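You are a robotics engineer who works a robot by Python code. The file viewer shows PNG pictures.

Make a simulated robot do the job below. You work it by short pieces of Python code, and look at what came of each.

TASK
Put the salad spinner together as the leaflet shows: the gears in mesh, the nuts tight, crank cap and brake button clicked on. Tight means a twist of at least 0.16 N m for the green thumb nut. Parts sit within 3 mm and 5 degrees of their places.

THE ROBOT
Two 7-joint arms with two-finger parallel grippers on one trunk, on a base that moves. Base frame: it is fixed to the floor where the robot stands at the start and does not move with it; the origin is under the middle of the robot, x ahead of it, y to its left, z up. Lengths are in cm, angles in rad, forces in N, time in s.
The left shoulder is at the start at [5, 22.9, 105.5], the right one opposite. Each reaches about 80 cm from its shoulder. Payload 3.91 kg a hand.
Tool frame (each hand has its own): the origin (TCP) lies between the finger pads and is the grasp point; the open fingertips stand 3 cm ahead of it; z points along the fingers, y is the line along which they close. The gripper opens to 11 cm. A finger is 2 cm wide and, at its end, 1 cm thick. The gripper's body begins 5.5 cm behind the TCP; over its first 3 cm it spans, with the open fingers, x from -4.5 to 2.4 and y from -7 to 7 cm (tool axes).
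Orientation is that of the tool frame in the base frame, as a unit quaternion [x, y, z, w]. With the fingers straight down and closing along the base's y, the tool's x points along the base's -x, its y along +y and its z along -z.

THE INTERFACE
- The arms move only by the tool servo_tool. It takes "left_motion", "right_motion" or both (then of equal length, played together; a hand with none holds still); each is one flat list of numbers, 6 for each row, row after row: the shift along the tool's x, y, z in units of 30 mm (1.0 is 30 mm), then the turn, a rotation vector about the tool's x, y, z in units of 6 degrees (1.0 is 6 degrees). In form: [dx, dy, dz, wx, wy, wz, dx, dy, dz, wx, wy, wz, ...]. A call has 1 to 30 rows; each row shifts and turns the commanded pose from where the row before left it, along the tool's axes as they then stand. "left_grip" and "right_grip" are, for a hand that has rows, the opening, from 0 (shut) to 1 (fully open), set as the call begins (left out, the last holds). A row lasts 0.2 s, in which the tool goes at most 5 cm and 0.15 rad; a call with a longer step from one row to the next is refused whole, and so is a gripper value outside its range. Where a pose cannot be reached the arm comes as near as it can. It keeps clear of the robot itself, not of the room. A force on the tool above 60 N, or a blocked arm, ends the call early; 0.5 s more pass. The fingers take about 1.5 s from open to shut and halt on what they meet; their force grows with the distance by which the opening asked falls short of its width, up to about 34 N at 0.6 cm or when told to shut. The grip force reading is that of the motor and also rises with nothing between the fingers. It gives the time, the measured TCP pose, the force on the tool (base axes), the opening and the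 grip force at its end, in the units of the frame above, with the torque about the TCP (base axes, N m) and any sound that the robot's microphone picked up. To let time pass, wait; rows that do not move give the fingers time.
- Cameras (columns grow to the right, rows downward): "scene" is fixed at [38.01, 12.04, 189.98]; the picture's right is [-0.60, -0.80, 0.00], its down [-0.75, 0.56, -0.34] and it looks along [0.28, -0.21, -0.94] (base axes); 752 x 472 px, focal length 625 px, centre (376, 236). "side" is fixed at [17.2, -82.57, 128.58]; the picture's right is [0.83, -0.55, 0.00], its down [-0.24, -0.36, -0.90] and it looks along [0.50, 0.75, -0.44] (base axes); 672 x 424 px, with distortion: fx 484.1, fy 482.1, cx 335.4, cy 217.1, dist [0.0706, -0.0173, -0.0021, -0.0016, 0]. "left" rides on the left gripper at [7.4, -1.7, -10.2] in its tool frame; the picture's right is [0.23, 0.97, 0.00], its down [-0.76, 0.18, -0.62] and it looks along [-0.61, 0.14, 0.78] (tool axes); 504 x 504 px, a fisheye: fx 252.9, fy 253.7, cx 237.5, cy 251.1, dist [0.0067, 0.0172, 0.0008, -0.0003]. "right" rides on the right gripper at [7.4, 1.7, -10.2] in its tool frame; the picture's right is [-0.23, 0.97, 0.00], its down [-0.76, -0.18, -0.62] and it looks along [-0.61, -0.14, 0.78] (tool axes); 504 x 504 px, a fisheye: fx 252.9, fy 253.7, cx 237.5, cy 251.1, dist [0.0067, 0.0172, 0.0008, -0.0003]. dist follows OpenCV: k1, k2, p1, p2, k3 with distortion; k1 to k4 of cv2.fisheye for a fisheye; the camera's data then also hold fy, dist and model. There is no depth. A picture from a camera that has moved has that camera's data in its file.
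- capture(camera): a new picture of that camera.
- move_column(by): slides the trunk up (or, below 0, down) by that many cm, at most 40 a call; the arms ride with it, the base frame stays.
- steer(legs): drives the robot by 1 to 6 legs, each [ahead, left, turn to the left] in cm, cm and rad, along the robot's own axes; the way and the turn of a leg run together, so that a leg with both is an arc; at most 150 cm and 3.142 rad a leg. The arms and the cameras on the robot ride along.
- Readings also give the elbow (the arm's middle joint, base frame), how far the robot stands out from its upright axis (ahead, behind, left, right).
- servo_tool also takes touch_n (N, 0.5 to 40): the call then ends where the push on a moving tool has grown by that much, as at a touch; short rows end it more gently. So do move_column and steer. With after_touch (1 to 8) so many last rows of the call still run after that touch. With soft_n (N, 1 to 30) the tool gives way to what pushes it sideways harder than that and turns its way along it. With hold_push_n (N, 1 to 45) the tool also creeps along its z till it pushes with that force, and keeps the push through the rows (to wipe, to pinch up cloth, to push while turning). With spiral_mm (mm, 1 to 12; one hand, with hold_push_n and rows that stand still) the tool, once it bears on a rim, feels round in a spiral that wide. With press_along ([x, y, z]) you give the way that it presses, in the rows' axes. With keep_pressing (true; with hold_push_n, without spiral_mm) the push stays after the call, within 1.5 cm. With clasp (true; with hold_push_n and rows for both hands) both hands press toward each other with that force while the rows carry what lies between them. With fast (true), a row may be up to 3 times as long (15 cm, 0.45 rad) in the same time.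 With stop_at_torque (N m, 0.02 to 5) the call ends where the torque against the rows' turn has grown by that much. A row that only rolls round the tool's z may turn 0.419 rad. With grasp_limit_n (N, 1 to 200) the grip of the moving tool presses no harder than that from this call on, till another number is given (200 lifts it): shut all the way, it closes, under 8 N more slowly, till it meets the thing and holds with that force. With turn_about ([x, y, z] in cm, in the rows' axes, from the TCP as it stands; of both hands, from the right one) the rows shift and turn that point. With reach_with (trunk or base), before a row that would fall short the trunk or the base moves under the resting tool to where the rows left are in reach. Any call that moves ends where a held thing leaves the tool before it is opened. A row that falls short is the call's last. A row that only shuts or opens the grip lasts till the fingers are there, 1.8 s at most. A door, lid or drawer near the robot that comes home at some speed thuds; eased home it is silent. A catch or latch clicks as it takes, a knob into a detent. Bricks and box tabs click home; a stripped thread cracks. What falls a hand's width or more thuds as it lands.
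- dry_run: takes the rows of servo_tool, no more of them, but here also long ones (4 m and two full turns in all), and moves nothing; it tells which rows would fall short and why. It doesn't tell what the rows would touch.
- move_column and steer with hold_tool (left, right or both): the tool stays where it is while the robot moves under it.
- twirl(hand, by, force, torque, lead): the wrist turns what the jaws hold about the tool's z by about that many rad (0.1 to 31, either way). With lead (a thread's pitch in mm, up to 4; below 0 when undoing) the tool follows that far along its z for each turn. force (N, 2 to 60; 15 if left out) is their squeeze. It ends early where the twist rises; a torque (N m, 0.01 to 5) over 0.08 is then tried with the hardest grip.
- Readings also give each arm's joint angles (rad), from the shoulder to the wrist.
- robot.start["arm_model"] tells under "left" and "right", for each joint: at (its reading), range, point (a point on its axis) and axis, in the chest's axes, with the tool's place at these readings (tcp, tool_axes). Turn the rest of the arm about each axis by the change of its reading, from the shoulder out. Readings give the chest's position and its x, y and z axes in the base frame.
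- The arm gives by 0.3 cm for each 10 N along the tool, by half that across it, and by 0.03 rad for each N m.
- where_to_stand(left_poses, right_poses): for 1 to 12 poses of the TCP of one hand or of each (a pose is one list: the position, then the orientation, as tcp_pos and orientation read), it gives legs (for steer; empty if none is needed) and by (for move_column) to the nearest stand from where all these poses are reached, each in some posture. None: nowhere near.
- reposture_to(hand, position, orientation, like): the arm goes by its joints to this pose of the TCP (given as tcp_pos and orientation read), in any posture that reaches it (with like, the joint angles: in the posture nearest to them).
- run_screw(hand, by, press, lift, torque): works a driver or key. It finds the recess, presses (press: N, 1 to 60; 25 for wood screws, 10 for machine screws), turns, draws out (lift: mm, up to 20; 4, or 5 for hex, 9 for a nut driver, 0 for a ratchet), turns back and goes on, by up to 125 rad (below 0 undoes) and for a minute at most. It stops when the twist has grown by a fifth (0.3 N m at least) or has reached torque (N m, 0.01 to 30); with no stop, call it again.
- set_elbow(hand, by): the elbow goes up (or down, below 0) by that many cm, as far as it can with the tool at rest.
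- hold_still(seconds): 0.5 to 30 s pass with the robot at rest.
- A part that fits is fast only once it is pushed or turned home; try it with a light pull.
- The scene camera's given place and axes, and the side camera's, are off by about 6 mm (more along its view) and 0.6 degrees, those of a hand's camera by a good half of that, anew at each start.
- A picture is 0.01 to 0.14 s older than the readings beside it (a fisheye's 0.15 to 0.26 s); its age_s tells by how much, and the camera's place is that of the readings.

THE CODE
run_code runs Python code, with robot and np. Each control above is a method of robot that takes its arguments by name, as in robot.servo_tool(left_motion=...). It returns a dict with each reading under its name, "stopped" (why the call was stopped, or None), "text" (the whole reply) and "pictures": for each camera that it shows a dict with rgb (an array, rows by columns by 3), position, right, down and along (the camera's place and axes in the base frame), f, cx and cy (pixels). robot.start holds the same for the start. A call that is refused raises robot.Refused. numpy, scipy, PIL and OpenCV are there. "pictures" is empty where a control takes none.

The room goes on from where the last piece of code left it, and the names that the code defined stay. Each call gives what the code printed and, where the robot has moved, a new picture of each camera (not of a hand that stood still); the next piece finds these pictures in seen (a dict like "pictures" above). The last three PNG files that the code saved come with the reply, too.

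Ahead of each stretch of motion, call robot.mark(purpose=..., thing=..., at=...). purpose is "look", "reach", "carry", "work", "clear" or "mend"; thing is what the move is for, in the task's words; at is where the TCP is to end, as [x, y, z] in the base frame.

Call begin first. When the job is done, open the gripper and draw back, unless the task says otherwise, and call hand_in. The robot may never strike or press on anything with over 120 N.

Request:
begin()

```text
The code runs in /workdir/runs/start0.
time: 0.0
left_tcp_pos: [47.61, 5.95, 111.86]
left_orientation: [0.0, 1.0, 0.0, 0.001]
left_wrist_force: [0.3, 0.1, -0.8]
left_torque: [-0.02, 0.03, 0.0]
left_grip_width: 11.0
left_gripper_force: 0.1
left_joint angles: [2.072, 0.264, -1.51, 1.208, -1.168, 1.909, -2.112]
left_elbow: [31.47, 29.12, 120.02]
right_tcp_pos: [34.52, -33.36, 112.85]
right_orientation: [0.002, 1.0, 0.0, 0.0]
right_wrist_force: [0.3, 0.1, -0.5]
right_torque: [0.03, 0.01, -0.02]
right_grip_width: 10.99
right_gripper_force: 0.1
right_joint angles: [-0.138, 2.192, 0.625, 1.801, -0.852, 1.791, -2.583]
right_elbow: [9.17, -47.43, 124.1]
trunk travel left (down, up): [-27.5, 22.8]
robot x, y, heading: [-0.13, 0.32, 0.001]
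stands out: [52.4, 29.5, 35.4, 54.8]
chest position: [-0.01, 0.05, 105.45]
chest axes: [[1.0, 0.0, 0.0], [0.0, 1.0, 0.0], [0.0, 0.0, 1.0]]
at 0 s; pictures: scene, right, left, side
```

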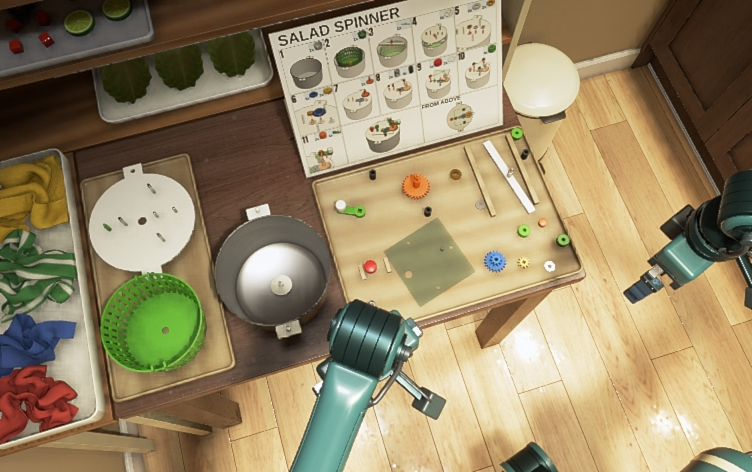

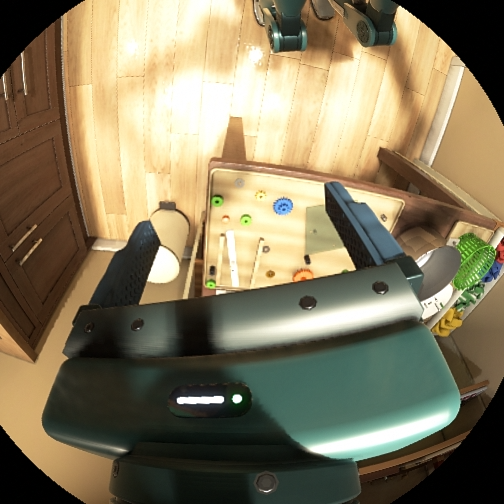

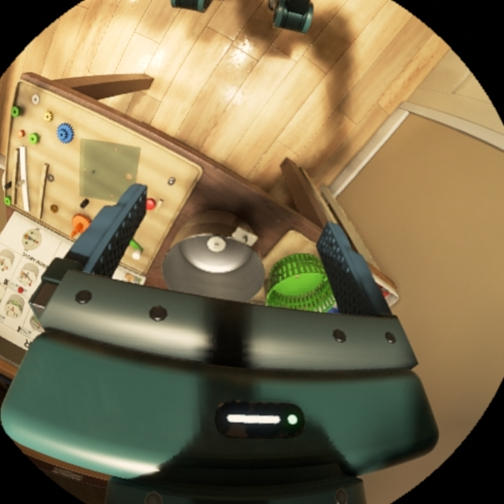

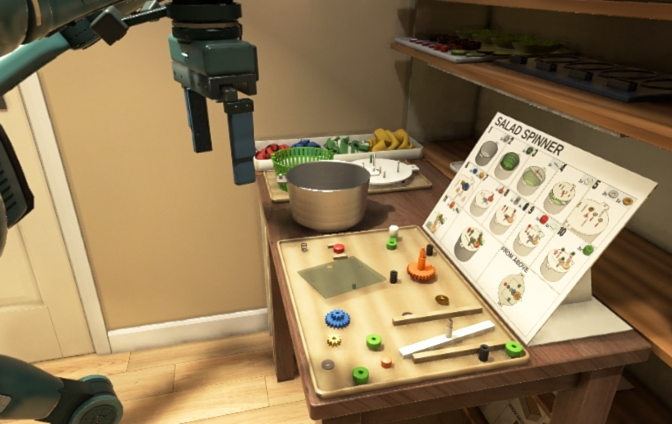

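```python
import numpy as np, cv2, os
from PIL import Image
print(robot.start.keys())
P=robot.start['pictures']
for k,v in P.items():
    print(k,{a:(b if a!='rgb' else b.shape) for a,b in v.items()})
def crop(rgb,x0,y0,x1,y1,s,name):
    im=Image.fromarray(rgb[y0:y1,x0:x1]).resize((int((x1-x0)*s),int((y1-y0)*s)),Image.BICUBIC); im.save(name); return im
crop(P['scene']['rgb'],260,0,520,180,5,'a.png')
crop(P['side']['rgb'],415,100,672,350,4,'b.png')
crop(P['scene']['rgb'],300,110,600,330,4,'c.png')
print(robot.start['arm_model'])
print(os.getcwd())
```

```text
dict_keys(['stopped', 'text', 'time', 'left_tcp_pos', 'left_orientation', 'left_wrist_force', 'left_torque', 'left_grip_width', 'left_gripper_force', 'left_joint angles', 'left_elbow', 'right_tcp_pos', 'right_orientation', 'right_wrist_force', 'right_torque', 'right_grip_width', 'right_gripper_force', 'right_joint angles', 'right_elbow', 'trunk travel left (down, up)', 'robot x, y, heading', 'stands out', 'chest position', 'chest axes', 'pictures', 'arm_model'])
scene {'position': array([ 38.01,  12.04, 189.98]), 'right': array([-0.5971, -0.8022,  0.    ]), 'down': array([-0.753 ,  0.5605, -0.3449]), 'along': array([ 0.2767, -0.2059, -0.9386]), 'f': 625.1, 'cx': 376.0, 'cy': 236.0, 'age_s': 0.114, 'rgb': (472, 752, 3)}
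right {'position': array([ 27.25, -31.66, 123.11]), 'right': array([ 2.287e-01,  9.735e-01, -3.000e-04]), 'down': array([ 0.7603, -0.1784,  0.6245]), 'along': array([ 0.6079, -0.1431, -0.781 ]), 'f': 252.9, 'cx': 237.5, 'cy': 251.1, 'fy': 253.7, 'dist': array([ 0.0067,  0.0172,  0.0008, -0.0003]), 'model': 'fisheye', 'age_s': 0.161, 'rgb': (504, 504, 3)}
left {'position': array([ 40.17,   4.1 , 122.1 ]), 'right': array([-0.2288,  0.9734, -0.0022]), 'down': array([0.762 , 0.1805, 0.6219]), 'along': array([ 0.6058,  0.1406, -0.7831]), 'f': 252.9, 'cx': 237.5, 'cy': 251.1, 'fy': 253.7, 'dist': array([ 0.0067,  0.0172,  0.0008, -0.0003]), 'model': 'fisheye', 'age_s': 0.239, 'rgb': (504, 504, 3)}
side {'position': array([ 17.2 , -82.57, 128.58]), 'right': array([ 0.8338, -0.5521,  0.    ]), 'down': array([-0.2415, -0.3647, -0.8993]), 'along': array([ 0.4964,  0.7498, -0.4374]), 'f': 484.1, 'cx': 335.4, 'cy': 217.1, 'fy': 482.1, 'dist': array([ 0.0706, -0.0173, -0.0021, -0.0016,  0.    ]), 'model': 'radial', 'age_s': 0.104, 'rgb': (424, 672, 3)}
{'left': {'at': [2.07153, 0.26337, -1.50919, 1.20759, -1.16797, 1.90887, -2.11255], 'range': [[-1.15192, 2.96706], [-0.40143, 2.56563], [-2.56563, 2.56563], [0.03491, 2.51327], [-2.86234, 2.86234], [-2.00713, 2.00713], [-3.00197, 3.00197]], 'point': [[5.0, 16.46, 0.0], [5.0, 22.9, 0.0], [12.88, 25.32, 4.31], [31.65, 29.05, 14.72], [37.77, 22.46, 18.65], [47.69, 5.97, 25.42], [47.69, 5.97, 19.92]], 'axis': [[0.0, -1.0, 0.0], [-0.48, 0.0, 0.8773], [-0.847, -0.2604, -0.4634], [0.4932, -0.0595, -0.8679], [-0.4864, 0.8083, -0.3318], [0.8568, 0.5156, -0.0001], [0.0, 0.0001, 1.0]], 'slides': [False, False, False, False, False, False, False], 'tcp': [47.69, 5.97, 6.42], 'tool_axes': [[-1.0, 0.0, 0.0], [0.0, 1.0, -0.0001], [0.0, -0.0001, -1.0]]},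 'right': {'at': [-0.13806, 2.19178, 0.62448, 1.80083, -0.8519, 1.79088, -2.58239], 'range': [[-1.15192, 2.96706], [-0.40143, 2.56563], [-2.56563, 2.56563], [0.03491, 2.51327], [-2.86234, 2.86234], [-2.00713, 2.00713], [-3.00197, 3.00197]], 'point': [[5.0, -16.46, 0.0], [5.0, -22.9, 0.0], [5.74, -30.46, 5.36], [9.22, -47.43, 18.58], [17.72, -43.9, 21.97], [34.61, -33.36, 26.42], [34.61, -33.37, 20.92]], 'axis': [[0.0, -1.0, 0.0], [-0.9905, 0.0, 0.1377], [0.0801, -0.8133, 0.5763], [-0.4882, 0.472, 0.7341], [0.8279, 0.5166, 0.2185], [-0.5293, 0.8484, -0.0004], [0.0004, -0.0002, -1.0]], 'slides': [False, False, False, False, False, False, False], 'tcp': [34.62, -33.37, 7.42], 'tool_axes': [[-1.0, 0.0014, -0.0004], [0.0014, 1.0, -0.0002], [0.0004, -0.0002, -1.0]]}}
/workdir/runs/start0
at 0 s; pictures: a.png, b.png, c.png
```

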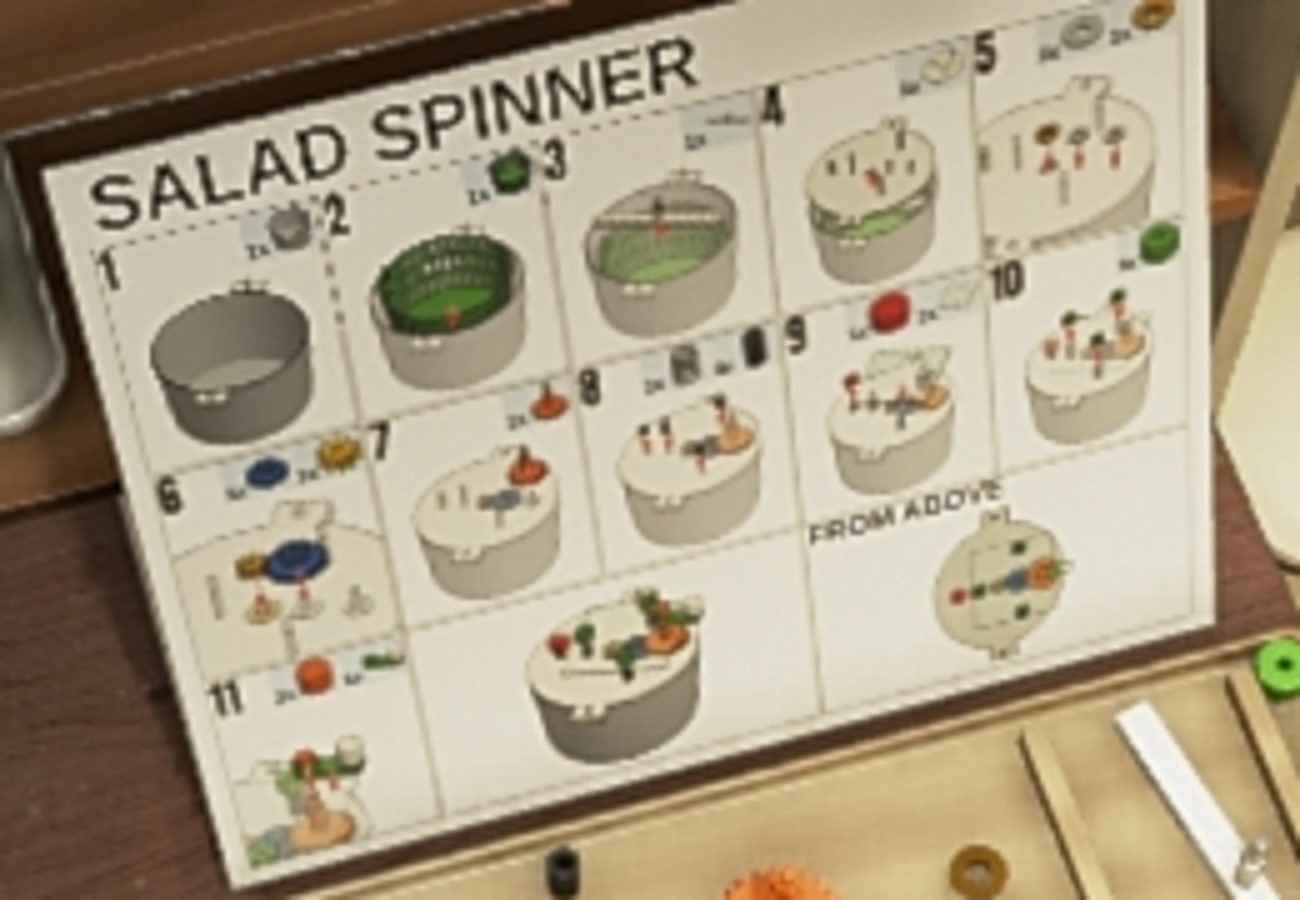

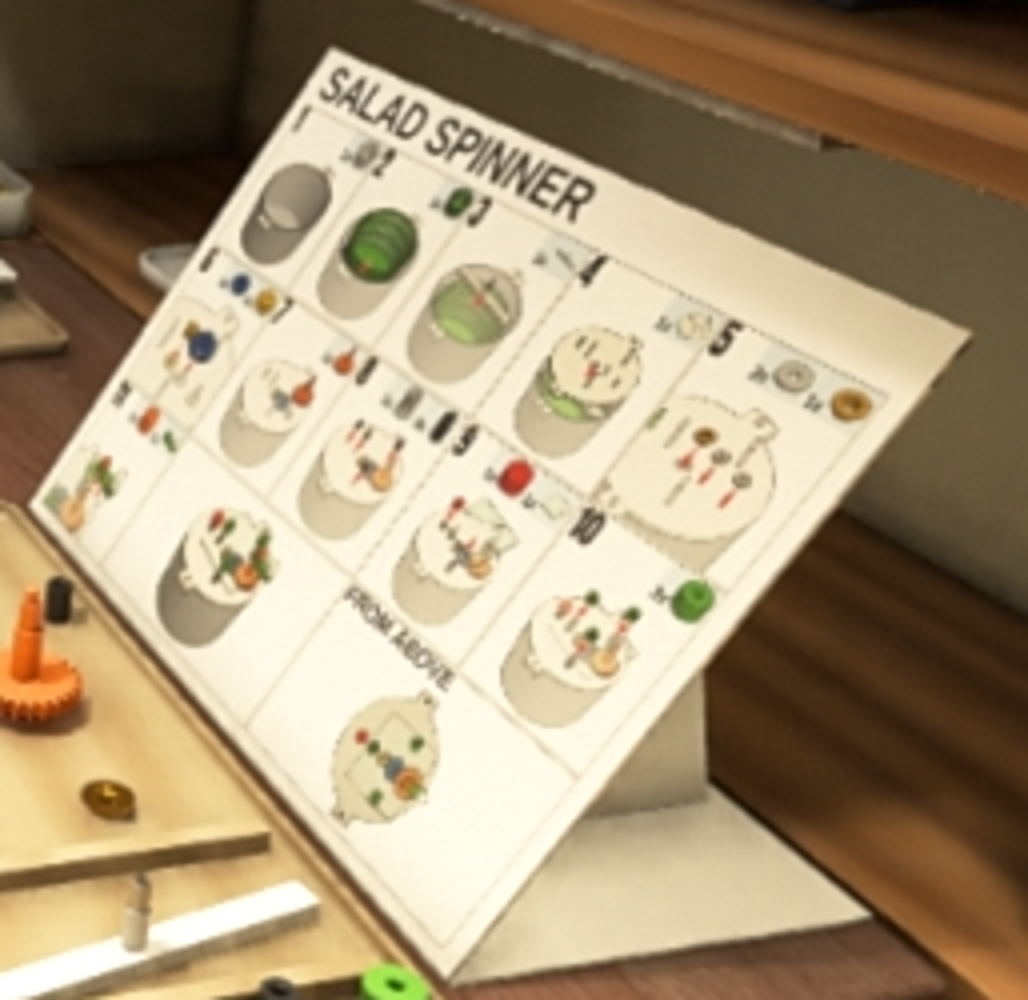

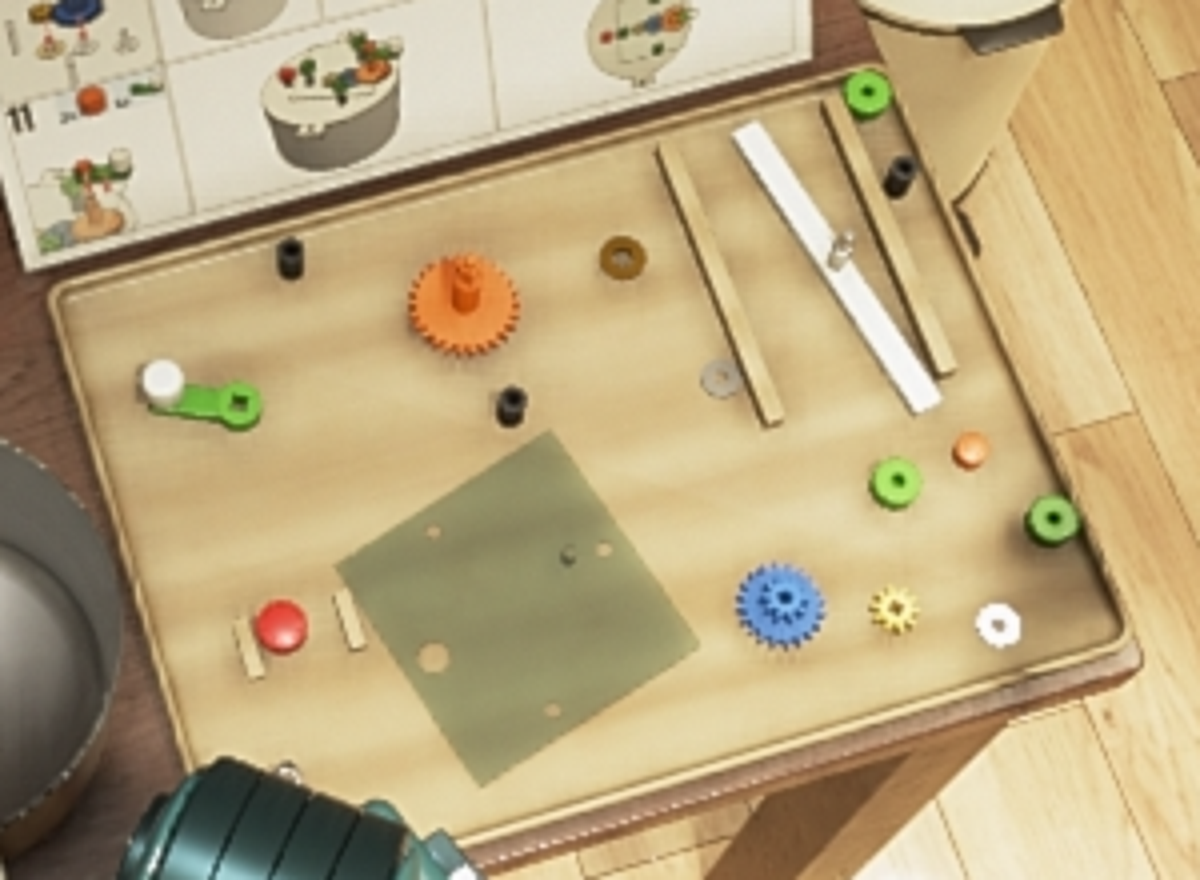

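```python
from scipy.spatial.transform import Rotation as Rot
def camR(c): return np.array([c['right'],c['down'],c['along']],float)
def Kof(c): return np.array([[c['f'],0,c['cx']],[0,c.get('fy',c['f']),c['cy']],[0,0,1]],float)
def proj(c,X):
    X=np.atleast_2d(np.array(X,float)); p=(X-c['position'])@camR(c).T
    m=c.get('model'); fx=c['f']; fy=c.get('fy',fx)
    if m=='fisheye':
        r=np.hypot(p[:,0],p[:,1]); th=np.arctan2(r,p[:,2]); k=c['dist']
        td=th*(1+k[0]*th**2+k[1]*th**4+k[2]*th**6+k[3]*th**8)
        s=td/np.maximum(r,1e-9); x=p[:,0]*s; y=p[:,1]*s
    else:
        x=p[:,0]/p[:,2]; y=p[:,1]/p[:,2]
        if m=='radial':
            k1,k2,p1,p2,k3=c['dist']; r2=x*x+y*y; g=1+k1*r2+k2*r2**2+k3*r2**3
            x,y=x*g+2*p1*x*y+p2*(r2+2*x*x), y*g+p1*(r2+2*y*y)+2*p2*x*y
    return np.stack([fx*x+c['cx'],fy*y+c['cy']],1)
def ray(c,uv):
    uv=np.atleast_2d(np.array(uv,float)); m=c.get('model'); fx=c['f']; fy=c.get('fy',fx)
    x=(uv[:,0]-c['cx'])/fx; y=(uv[:,1]-c['cy'])/fy
    if m=='fisheye':
        td=np.hypot(x,y); th=td.copy(); k=c['dist']
        for _ in range(20):
            f=th*(1+k[0]*th**2+k[1]*th**4+k[2]*th**6+k[3]*th**8)-td
            th-=f/(1+3*k[0]*th**2+5*k[1]*th**4+7*k[2]*th**6+9*k[3]*th**8)
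        s=np.sin(th)/np.maximum(td,1e-9); d=np.stack([x*s,y*s,np.cos(th)],1)
    else:
        if m=='radial':
            u=cv2.undistortPoints(uv.reshape(-1,1,2),Kof(c),np.array(c['dist'])).reshape(-1,2); x,y=u[:,0],u[:,1]
        d=np.stack([x,y,np.ones_like(x)],1); d/=np.linalg.norm(d,axis=1)[:,None]
    return d@camR(c)
def onz(c,uv,z):
    d=ray(c,uv); t=(z-c['position'][2])/d[:,2]; return (c['position']+d*t[:,None]).squeeze()
def tri(obs):
    A=np.zeros((3,3)); b=np.zeros(3); L=[]
    for c,uv in obs:
        d=ray(c,uv)[0]; M=np.eye(3)-np.outer(d,d); A+=M; b+=M@c['position']; L.append((M,c['position']))
    X=np.linalg.solve(A,b); return X,[round(float(np.linalg.norm(M@(X-p))),2) for M,p in L]
def cap(name,n=1):
    ims=[]
    for i in range(n):
        r=robot.capture(camera=name); c=dict(r['pictures'][name]); ims.append(c['rgb'].astype(np.float32))
    c['rgb']=np.clip(np.mean(ims,0)+.5,0,255).astype(np.uint8); c['all']=ims; return c
S0=cap('scene',12); D0=cap('side',12)
print(np.std(S0['all'],0).mean(), np.std(D0['all'],0).mean())
r=robot.capture(camera='scene'); print(r['text'])
def crop(rgb,x0,y0,x1,y1,s,name=None,grid=0):
    im=cv2.resize(rgb[y0:y1,x0:x1],None,fx=s,fy=s,interpolation=cv2.INTER_CUBIC).copy()
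    if grid:
        for x in range((x0//grid+1)*grid,x1,grid):
            X=int((x-x0+.5)*s); cv2.line(im,(X,0),(X,8),(255,0,255),1); cv2.putText(im,str(x),(X+2,18),0,.4,(255,0,255),1)
        for y in range((y0//grid+1)*grid,y1,grid):
            Y=int((y-y0+.5)*s); cv2.line(im,(0,Y),(8,Y),(255,0,255),1); cv2.putText(im,str(y),(10,Y+4),0,.4,(255,0,255),1)
    if name: Image.fromarray(im).save(name)
    return im
crop(S0['rgb'],70,140,350,410,4,'a.png',20)
crop(D0['rgb'],250,130,450,250,6,'b.png',20)
crop(D0['rgb'],270,215,540,410,5,'c.png',20)
```

```text
0.7162262 0.74096787
taken
at 0 s; pictures: a.png, b.png, c.png
```

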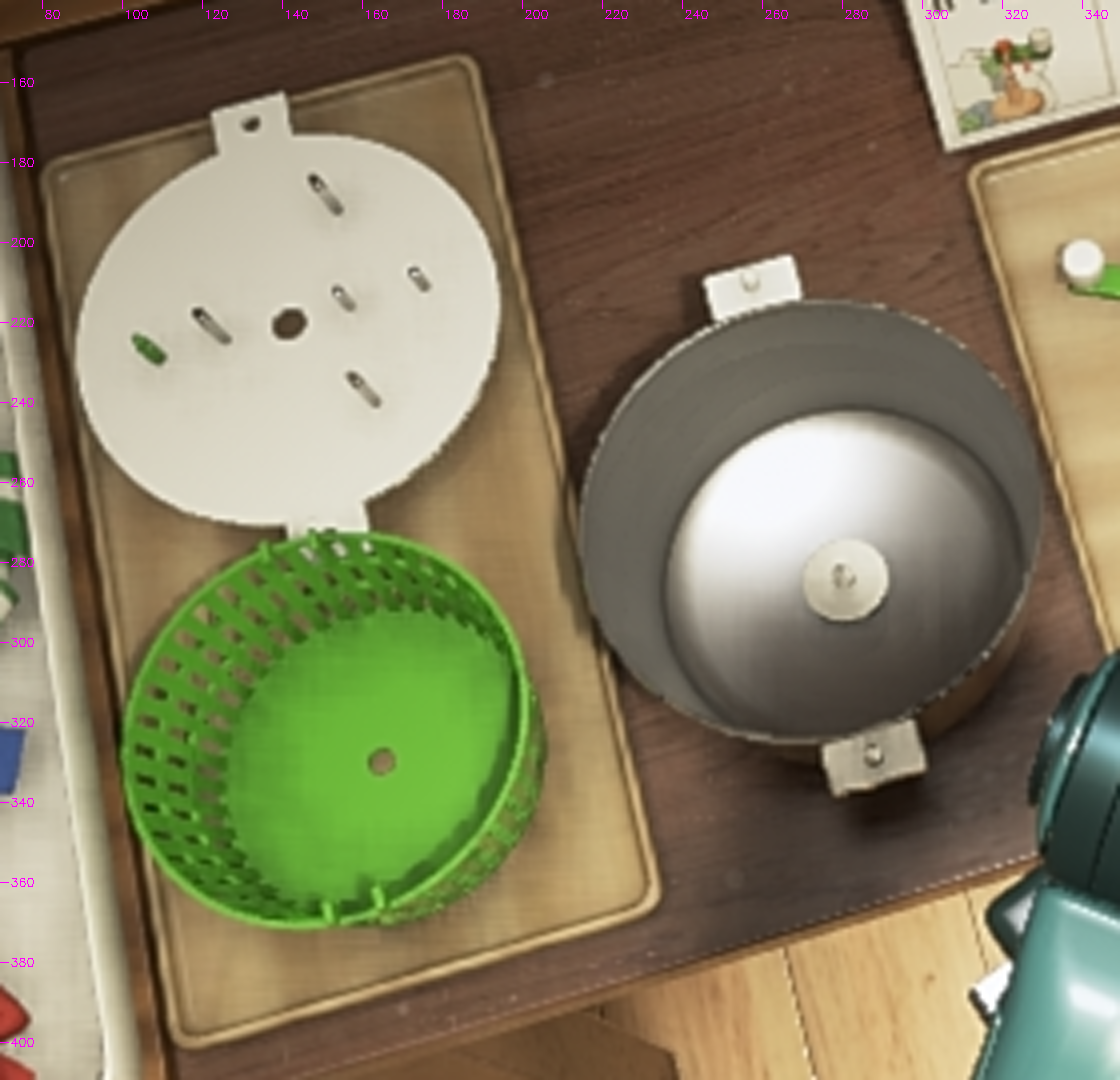

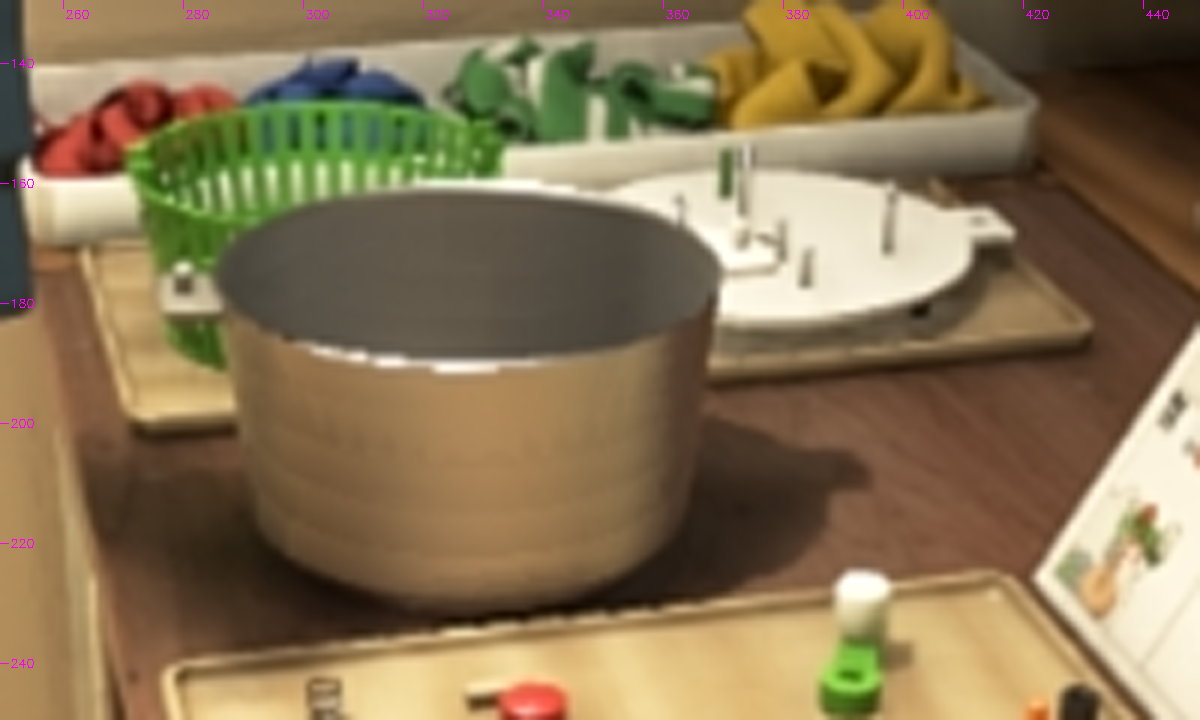

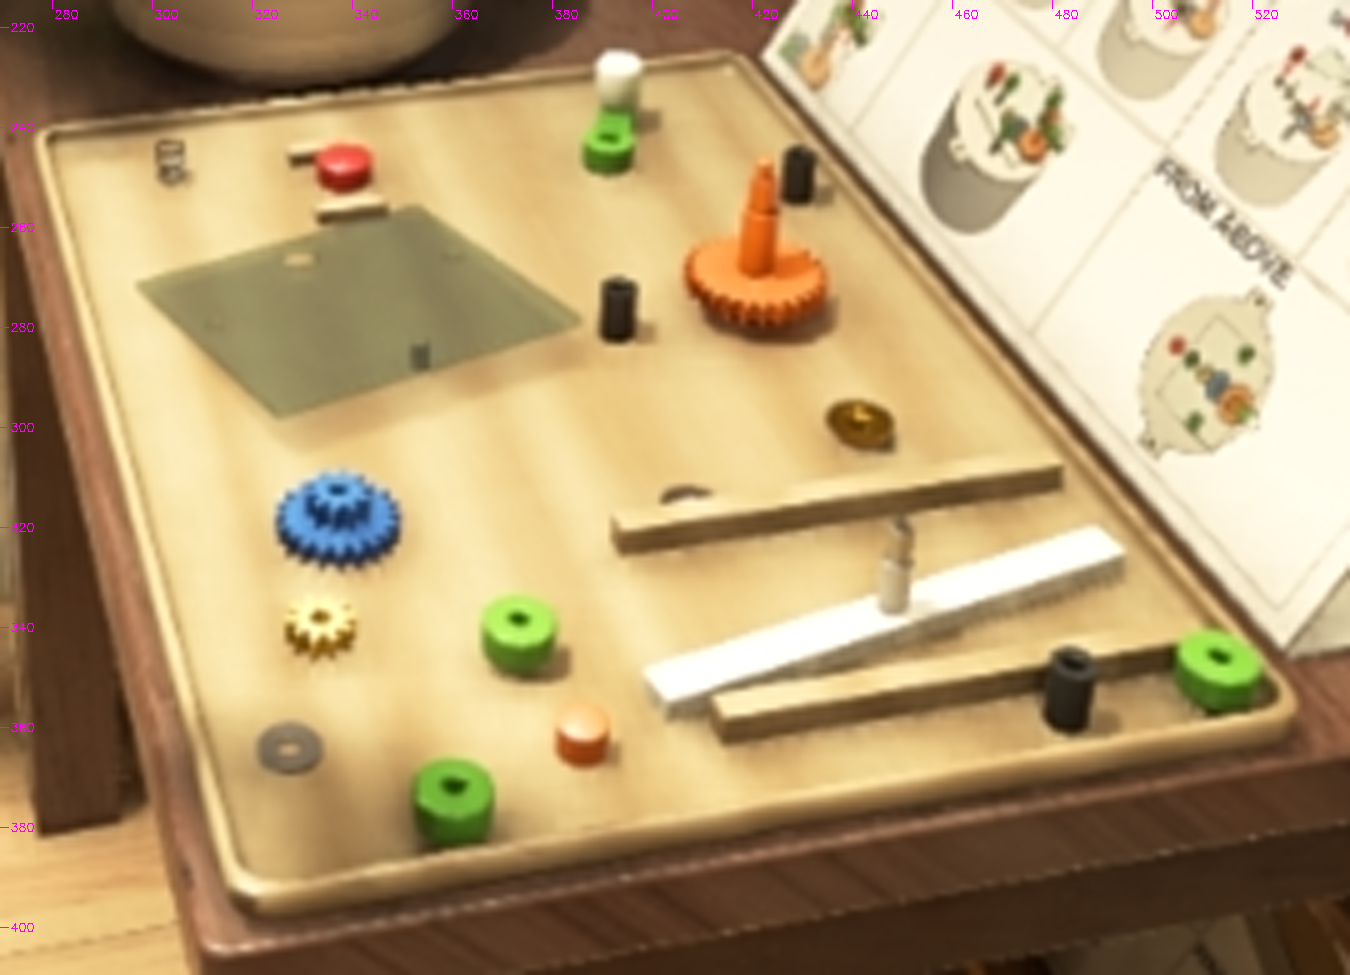

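```python
def sc(x,y): return (300+x/4-.5,110+y/4-.5)
def sd(x,y): return (270+x/5-.5,215+y/5-.5)
def sa(x,y): return (70+x/4-.5,140+y/4-.5)
def sb(x,y): return (250+x/6-.5,130+y/6-.5)
pairs={'blue':(sc(786,597),sd(339,489)),'yellow':(sc(895,608),sd(320,617)),'washerA':(sc(998,625),sd(289,749)),
'nutA':(sc(898,480),sd(519,619)),'nutB':(sc(1054,518),sd(454,785)),'nutC':(sc(868,91),sd(1219,656)),
'cap':(sc(971,448),sd(583,718)),'spC':(sc(904,166),sd(1073,657)),'spB':(sc(511,396),sd(619,286)),'spA':(sc(290,247),sd(799,153)),
'orange':(sc(464,262),sd(765,162)),'brass':(sc(623,256),sd(860,417)),'red':(sc(281,625),sd(344,157)),'knob':(sc(162,379),sd(619,63)),'crankhole':(sc(240,404),sd(608,137)),
'shafttop':(sc(847,238),sd(903,519)),'coverbig':(sc(433,657),sd(298,260)),'cov1':(sc(335,566),sd(417,205)),'cov2':(sc(550,430),sd(582,320)),'cov3':(sc(699,647),sd(280,417)),'cov4':(sc(482,787),sd(136,285)),
'trayNR':(sc(1128,640),sd(245,893)),'trayFL':(sc(54,287),sd(740,57)),
'pinN':(sa(873,752),sb(183,270)),'green':(sa(139,341),sb(726,150)),'postL':(sa(198,313),sb(745,146)),'postF':(sa(314,180),sb(892,186)),'earhole':(sa(251,123),sb(980,219)),
'lfBL':((306.5,177.5),(421.8,225.5)),'lfBR':((502.5,124.5),(526.5,344.5)),'lfTL':((268.3,32.5),(497.5,111.3))}
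T={}
for k,(a,b) in pairs.items():
    X,e=tri([(S0,a),(D0,b)]); T[k]=X; print(k,X.round(2),e)
```

```text
blue [ 53.82 -27.72  78.7 ] [0.07, 0.07]
yellow [ 50.43 -31.81  77.73] [0.02, 0.02]
washerA [ 46.95 -35.46  76.93] [0.02, 0.02]
nutA [ 55.13 -35.94  78.36] [0.04, 0.04]
nutB [ 49.24 -40.58  78.38] [0.02, 0.02]
nutC [ 71.98 -48.79  78.25] [0.08, 0.08]
cap [ 54.35 -40.06  77.88] [0.05, 0.05]
spC [ 67.46 -46.99  79.03] [0.07, 0.07]
spB [ 69.37 -23.58  79.09] [0.04, 0.04]
spA [ 82.09 -19.79  79.15] [0.09, 0.09]
orange [ 75.03 -24.8   83.24] [0.19, 0.19]
brass [ 72.45 -33.24  77.59] [0.11, 0.11]
red [67.06 -8.09 78.12] [0.16, 0.16]
knob [ 79.91 -10.55  80.  ] [0.2, 0.2]
crankhole [ 77.24 -13.16  78.29] [0.21, 0.21]
shafttop [ 65.78 -41.23  81.04] [0.23, 0.23]
coverbig [ 61.66 -12.98  77.39] [0.09, 0.09]
cov1 [ 68.08 -12.04  77.36] [0.15, 0.15]
cov2 [ 67.05 -24.15  78.68] [0.11, 0.11]
cov3 [ 54.45 -22.96  78.53] [0.12, 0.12]
cov4 [ 55.38 -10.98  77.36] [0.09, 0.09]
trayNR [ 42.74 -39.75  77.25] [0.02, 0.02]
trayFL [88.04 -9.63 77.61] [0.21, 0.21]
pinN [63.77 10.89 88.96] [0.15, 0.15]
green [102.08  27.26  81.96] [0.37, 0.37]
postL [100.92  24.25  83.23] [0.35, 0.35]
postF [103.86  16.65  82.82] [0.32, 0.32]
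earhole [110.53  17.72  79.47] [0.4, 0.4]
lfBL [89.78 -9.19 77.02] [0.25, 0.25]
lfBR [ 75.64 -48.61  76.61] [0.15, 0.15]
lfTL [104.   -14.45 102.94] [0.19, 0.19]
at 0 s; pictures: none, as the robot has not moved
```

```python
def plane_img(c,O,ex,ey,w,h,s,interp=cv2.INTER_CUBIC):
    gx,gy=np.meshgrid((np.arange(int(w*s))+.5)/s,(np.arange(int(h*s))+.5)/s)
    X=np.array(O)+gx[...,None]*np.array(ex)+gy[...,None]*np.array(ey)
    uv=proj(c,X.reshape(-1,3)).reshape(gx.shape+(2,)).astype(np.float32)
    return cv2.remap(c['rgb'],uv[...,0],uv[...,1],interp)
ex=T['lfBR']-T['lfBL']; W=np.linalg.norm(ex); ex/=W; ey=T['lfBL']-T['lfTL']; H=np.linalg.norm(ey); ey/=H
print(W,H,ex@ey)
LF=(T['lfTL'],ex,ey,W,H)
def sharp(im,s=3,a=1.2):
    f=im.astype(np.float32); return np.clip(f+a*(f-cv2.GaussianBlur(f,(0,0),s)),0,255).astype(np.uint8)
Image.fromarray(sharp(plane_img(S0,*LF,36,cv2.INTER_LANCZOS4),5)).save('a.png')
Image.fromarray(sharp(plane_img(D0,*LF,36,cv2.INTER_LANCZOS4),5)).save('b.png')
TA=np.radians(-19.7); U=np.array([np.cos(TA),np.sin(TA),0]); V=np.array([-np.sin(TA),np.cos(TA),0]); Z=np.array([0,0,1.])
def tb(X): X=np.array(X); return np.stack([X@U,X@V,X@Z],-1)
def bt(u,v,z): return u*U+v*V+z*Z
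def top(c,u0,u1,v0,v1,z,s,name=None,grid=1):
    im=plane_img(c,bt(u1,v1,z),-V,-U,v1-v0,u1-u0,s).copy()
    if grid:
        for v in np.arange(np.ceil(v0/grid)*grid,v1,grid):
            x=int((v1-v)*s); cv2.line(im,(x,0),(x,8),(255,0,255),1); cv2.putText(im,'%g'%v,(x+2,20),0,.4,(255,0,255),1)
        for u in np.arange(np.ceil(u0/grid)*grid,u1,grid):
            y=int((u1-u)*s); cv2.line(im,(0,y),(8,y),(255,0,255),1); cv2.putText(im,'%g'%u,(10,y+4),0,.4,(255,0,255),1)
    if name: Image.fromarray(im).save(name)
    return im
top(S0,45,105,-30,70,77,14,'c.png',5)
for k in T: print(k,tb(T[k]).round(1))
```

```text
41.87711474383346 30.02779396961454 0.0034684943243467547
blue [60.  -8.  78.7]
yellow [ 58.2 -12.9  77.7]
washerA [ 56.2 -17.6  76.9]
nutA [ 64.  -15.2  78.4]
nutB [ 60.  -21.6  78.4]
nutC [ 84.2 -21.7  78.2]
cap [ 64.7 -19.4  77.9]
spC [ 79.4 -21.5  79. ]
spB [73.3  1.2 79.1]
spA [84.   9.  79.2]
orange [79.   1.9 83.2]
brass [79.4 -6.9 77.6]
red [65.9 15.  78.1]
knob [78.8 17.  80. ]
crankhole [77.2 13.7 78.3]
shafttop [ 75.8 -16.6  81. ]
coverbig [62.4  8.6 77.4]
cov1 [68.2 11.6 77.4]
cov2 [71.3 -0.1 78.7]
cov3 [59.  -3.3 78.5]
cov4 [55.8  8.3 77.4]
trayNR [ 53.6 -23.   77.3]
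trayFL [86.1 20.6 77.6]
pinN [56.4 31.8 89. ]
green [86.9 60.1 82. ]
postL [86.8 56.9 83.2]
postF [92.2 50.7 82.8]
earhole [98.1 53.9 79.5]
lfBL [87.6 21.6 77. ]
lfBR [ 87.6 -20.3  76.6]
lfTL [102.8  21.5 102.9]
at 0 s; pictures: a.png, b.png, c.png
```

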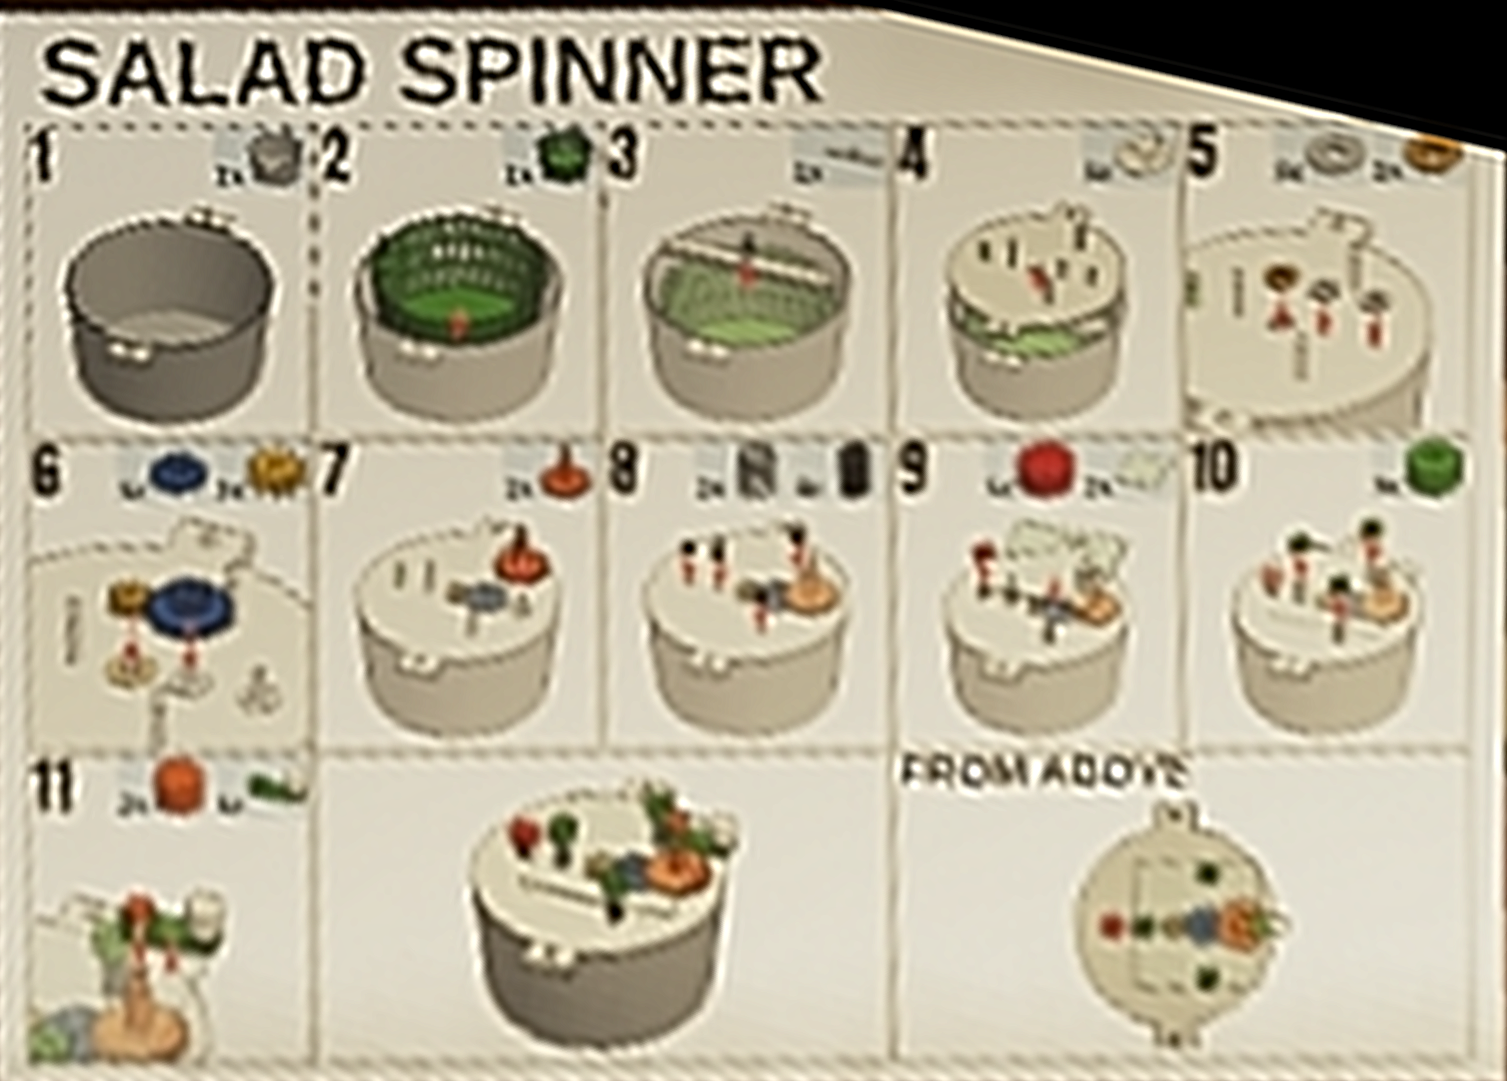

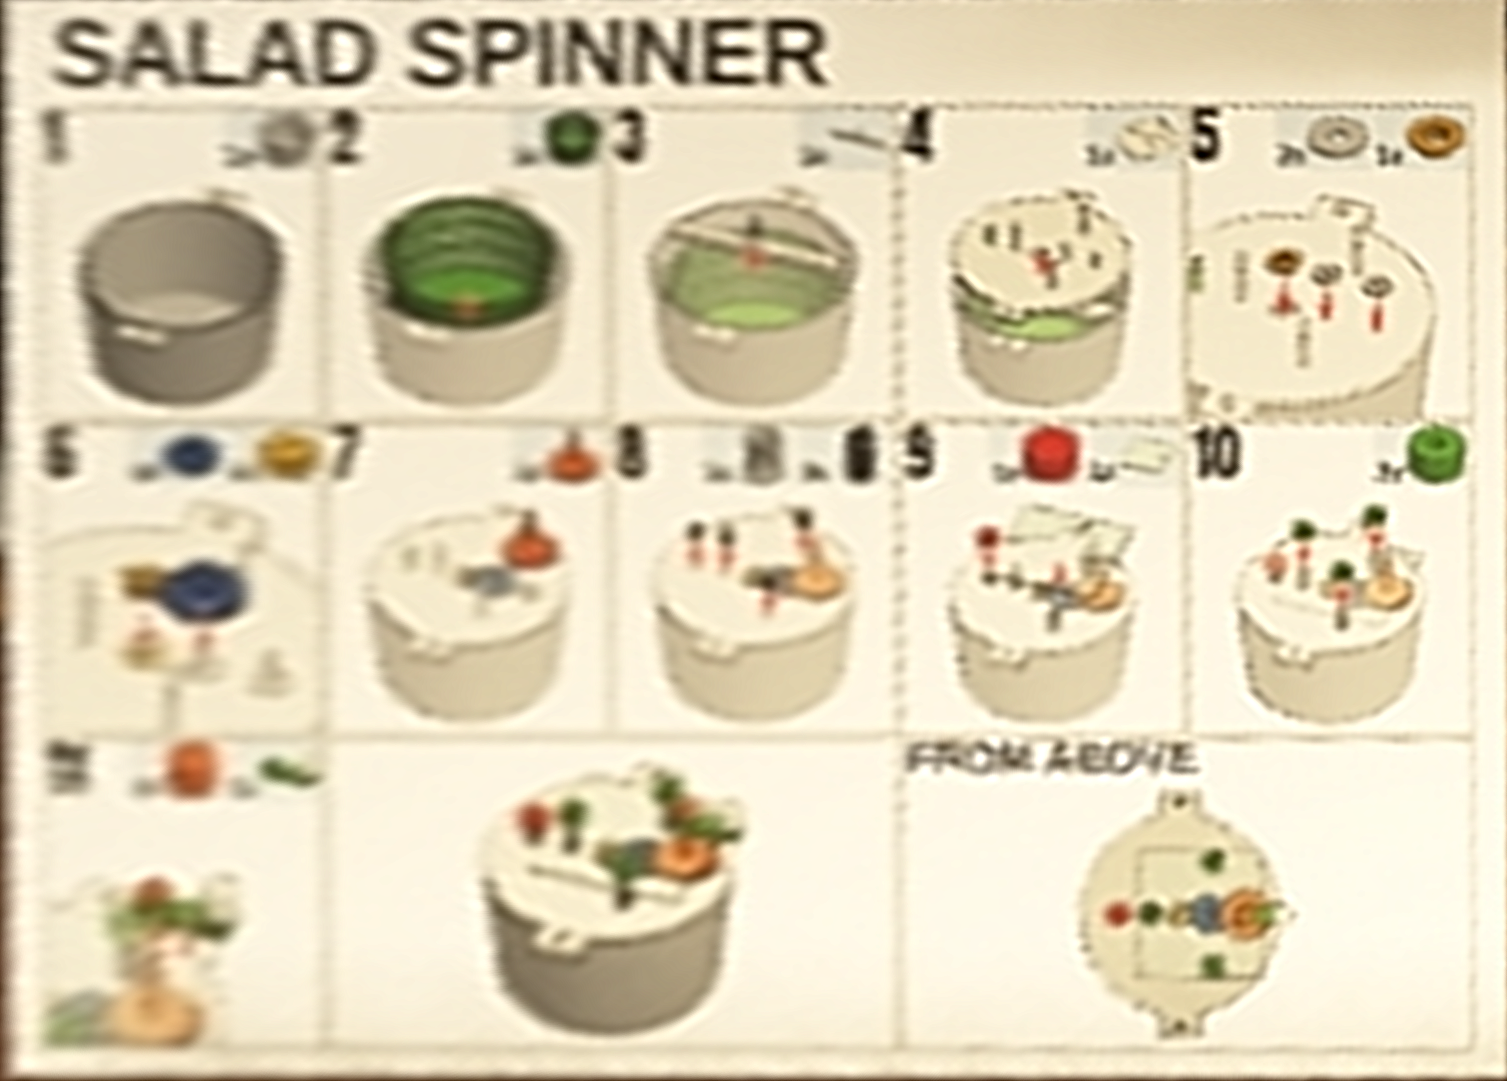

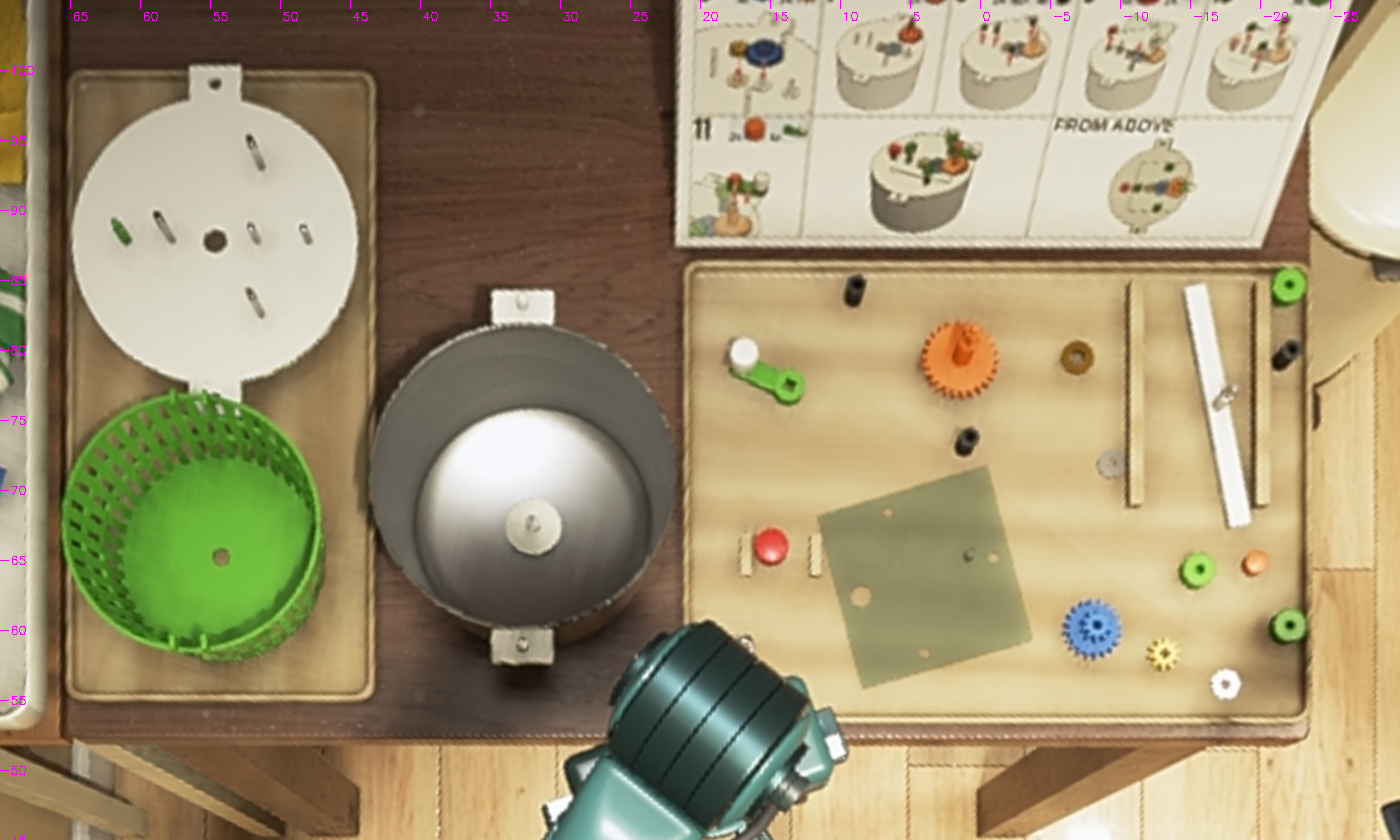

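```python
L0=cap('left',4); R0=cap('right',4)
a=top(L0,-10,110,-50,100,0,5,None,10); b=top(R0,-10,110,-50,100,0,5,None,10); c=top(S0,-10,110,-50,100,0,5,None,10)
Image.fromarray(np.vstack([np.hstack([a,b]),np.hstack([c,top(D0,-10,110,-50,100,0,5,None,10)])])).save('a.png')
def Rdown(yaw):  # fingers down; yaw=0: camera on the robot's side, closing along the table's edge
    return Rot.from_euler('z',TA+np.radians(yaw))*Rot.from_quat([0,1,0,0])
def pose(u,v,z,yaw=0): return list(bt(u,v,z))+list(Rdown(yaw).as_quat())
r=robot.where_to_stand(left_poses=[pose(86.5,54,82),pose(65,54,85),pose(67,32,100),pose(78,15,81),pose(58,17,81)],right_poses=[pose(84,-21.7,80),pose(84,9,80),pose(56,-17,80),pose(67,32,100),pose(73,32,93),pose(67,39,93)])
print(r)
```

```text
{'stopped': None, 'text': 'legs: [[37.5, 7.5, 0.0], [0.0, 0.0, -0.262]]\nby: 0.0', 'legs': [[37.5, 7.5, 0.0], [0.0, 0.0, -0.262]], 'by': 0.0, 'pictures': {}}
at 0 s; pictures: scene, side, a.png
```

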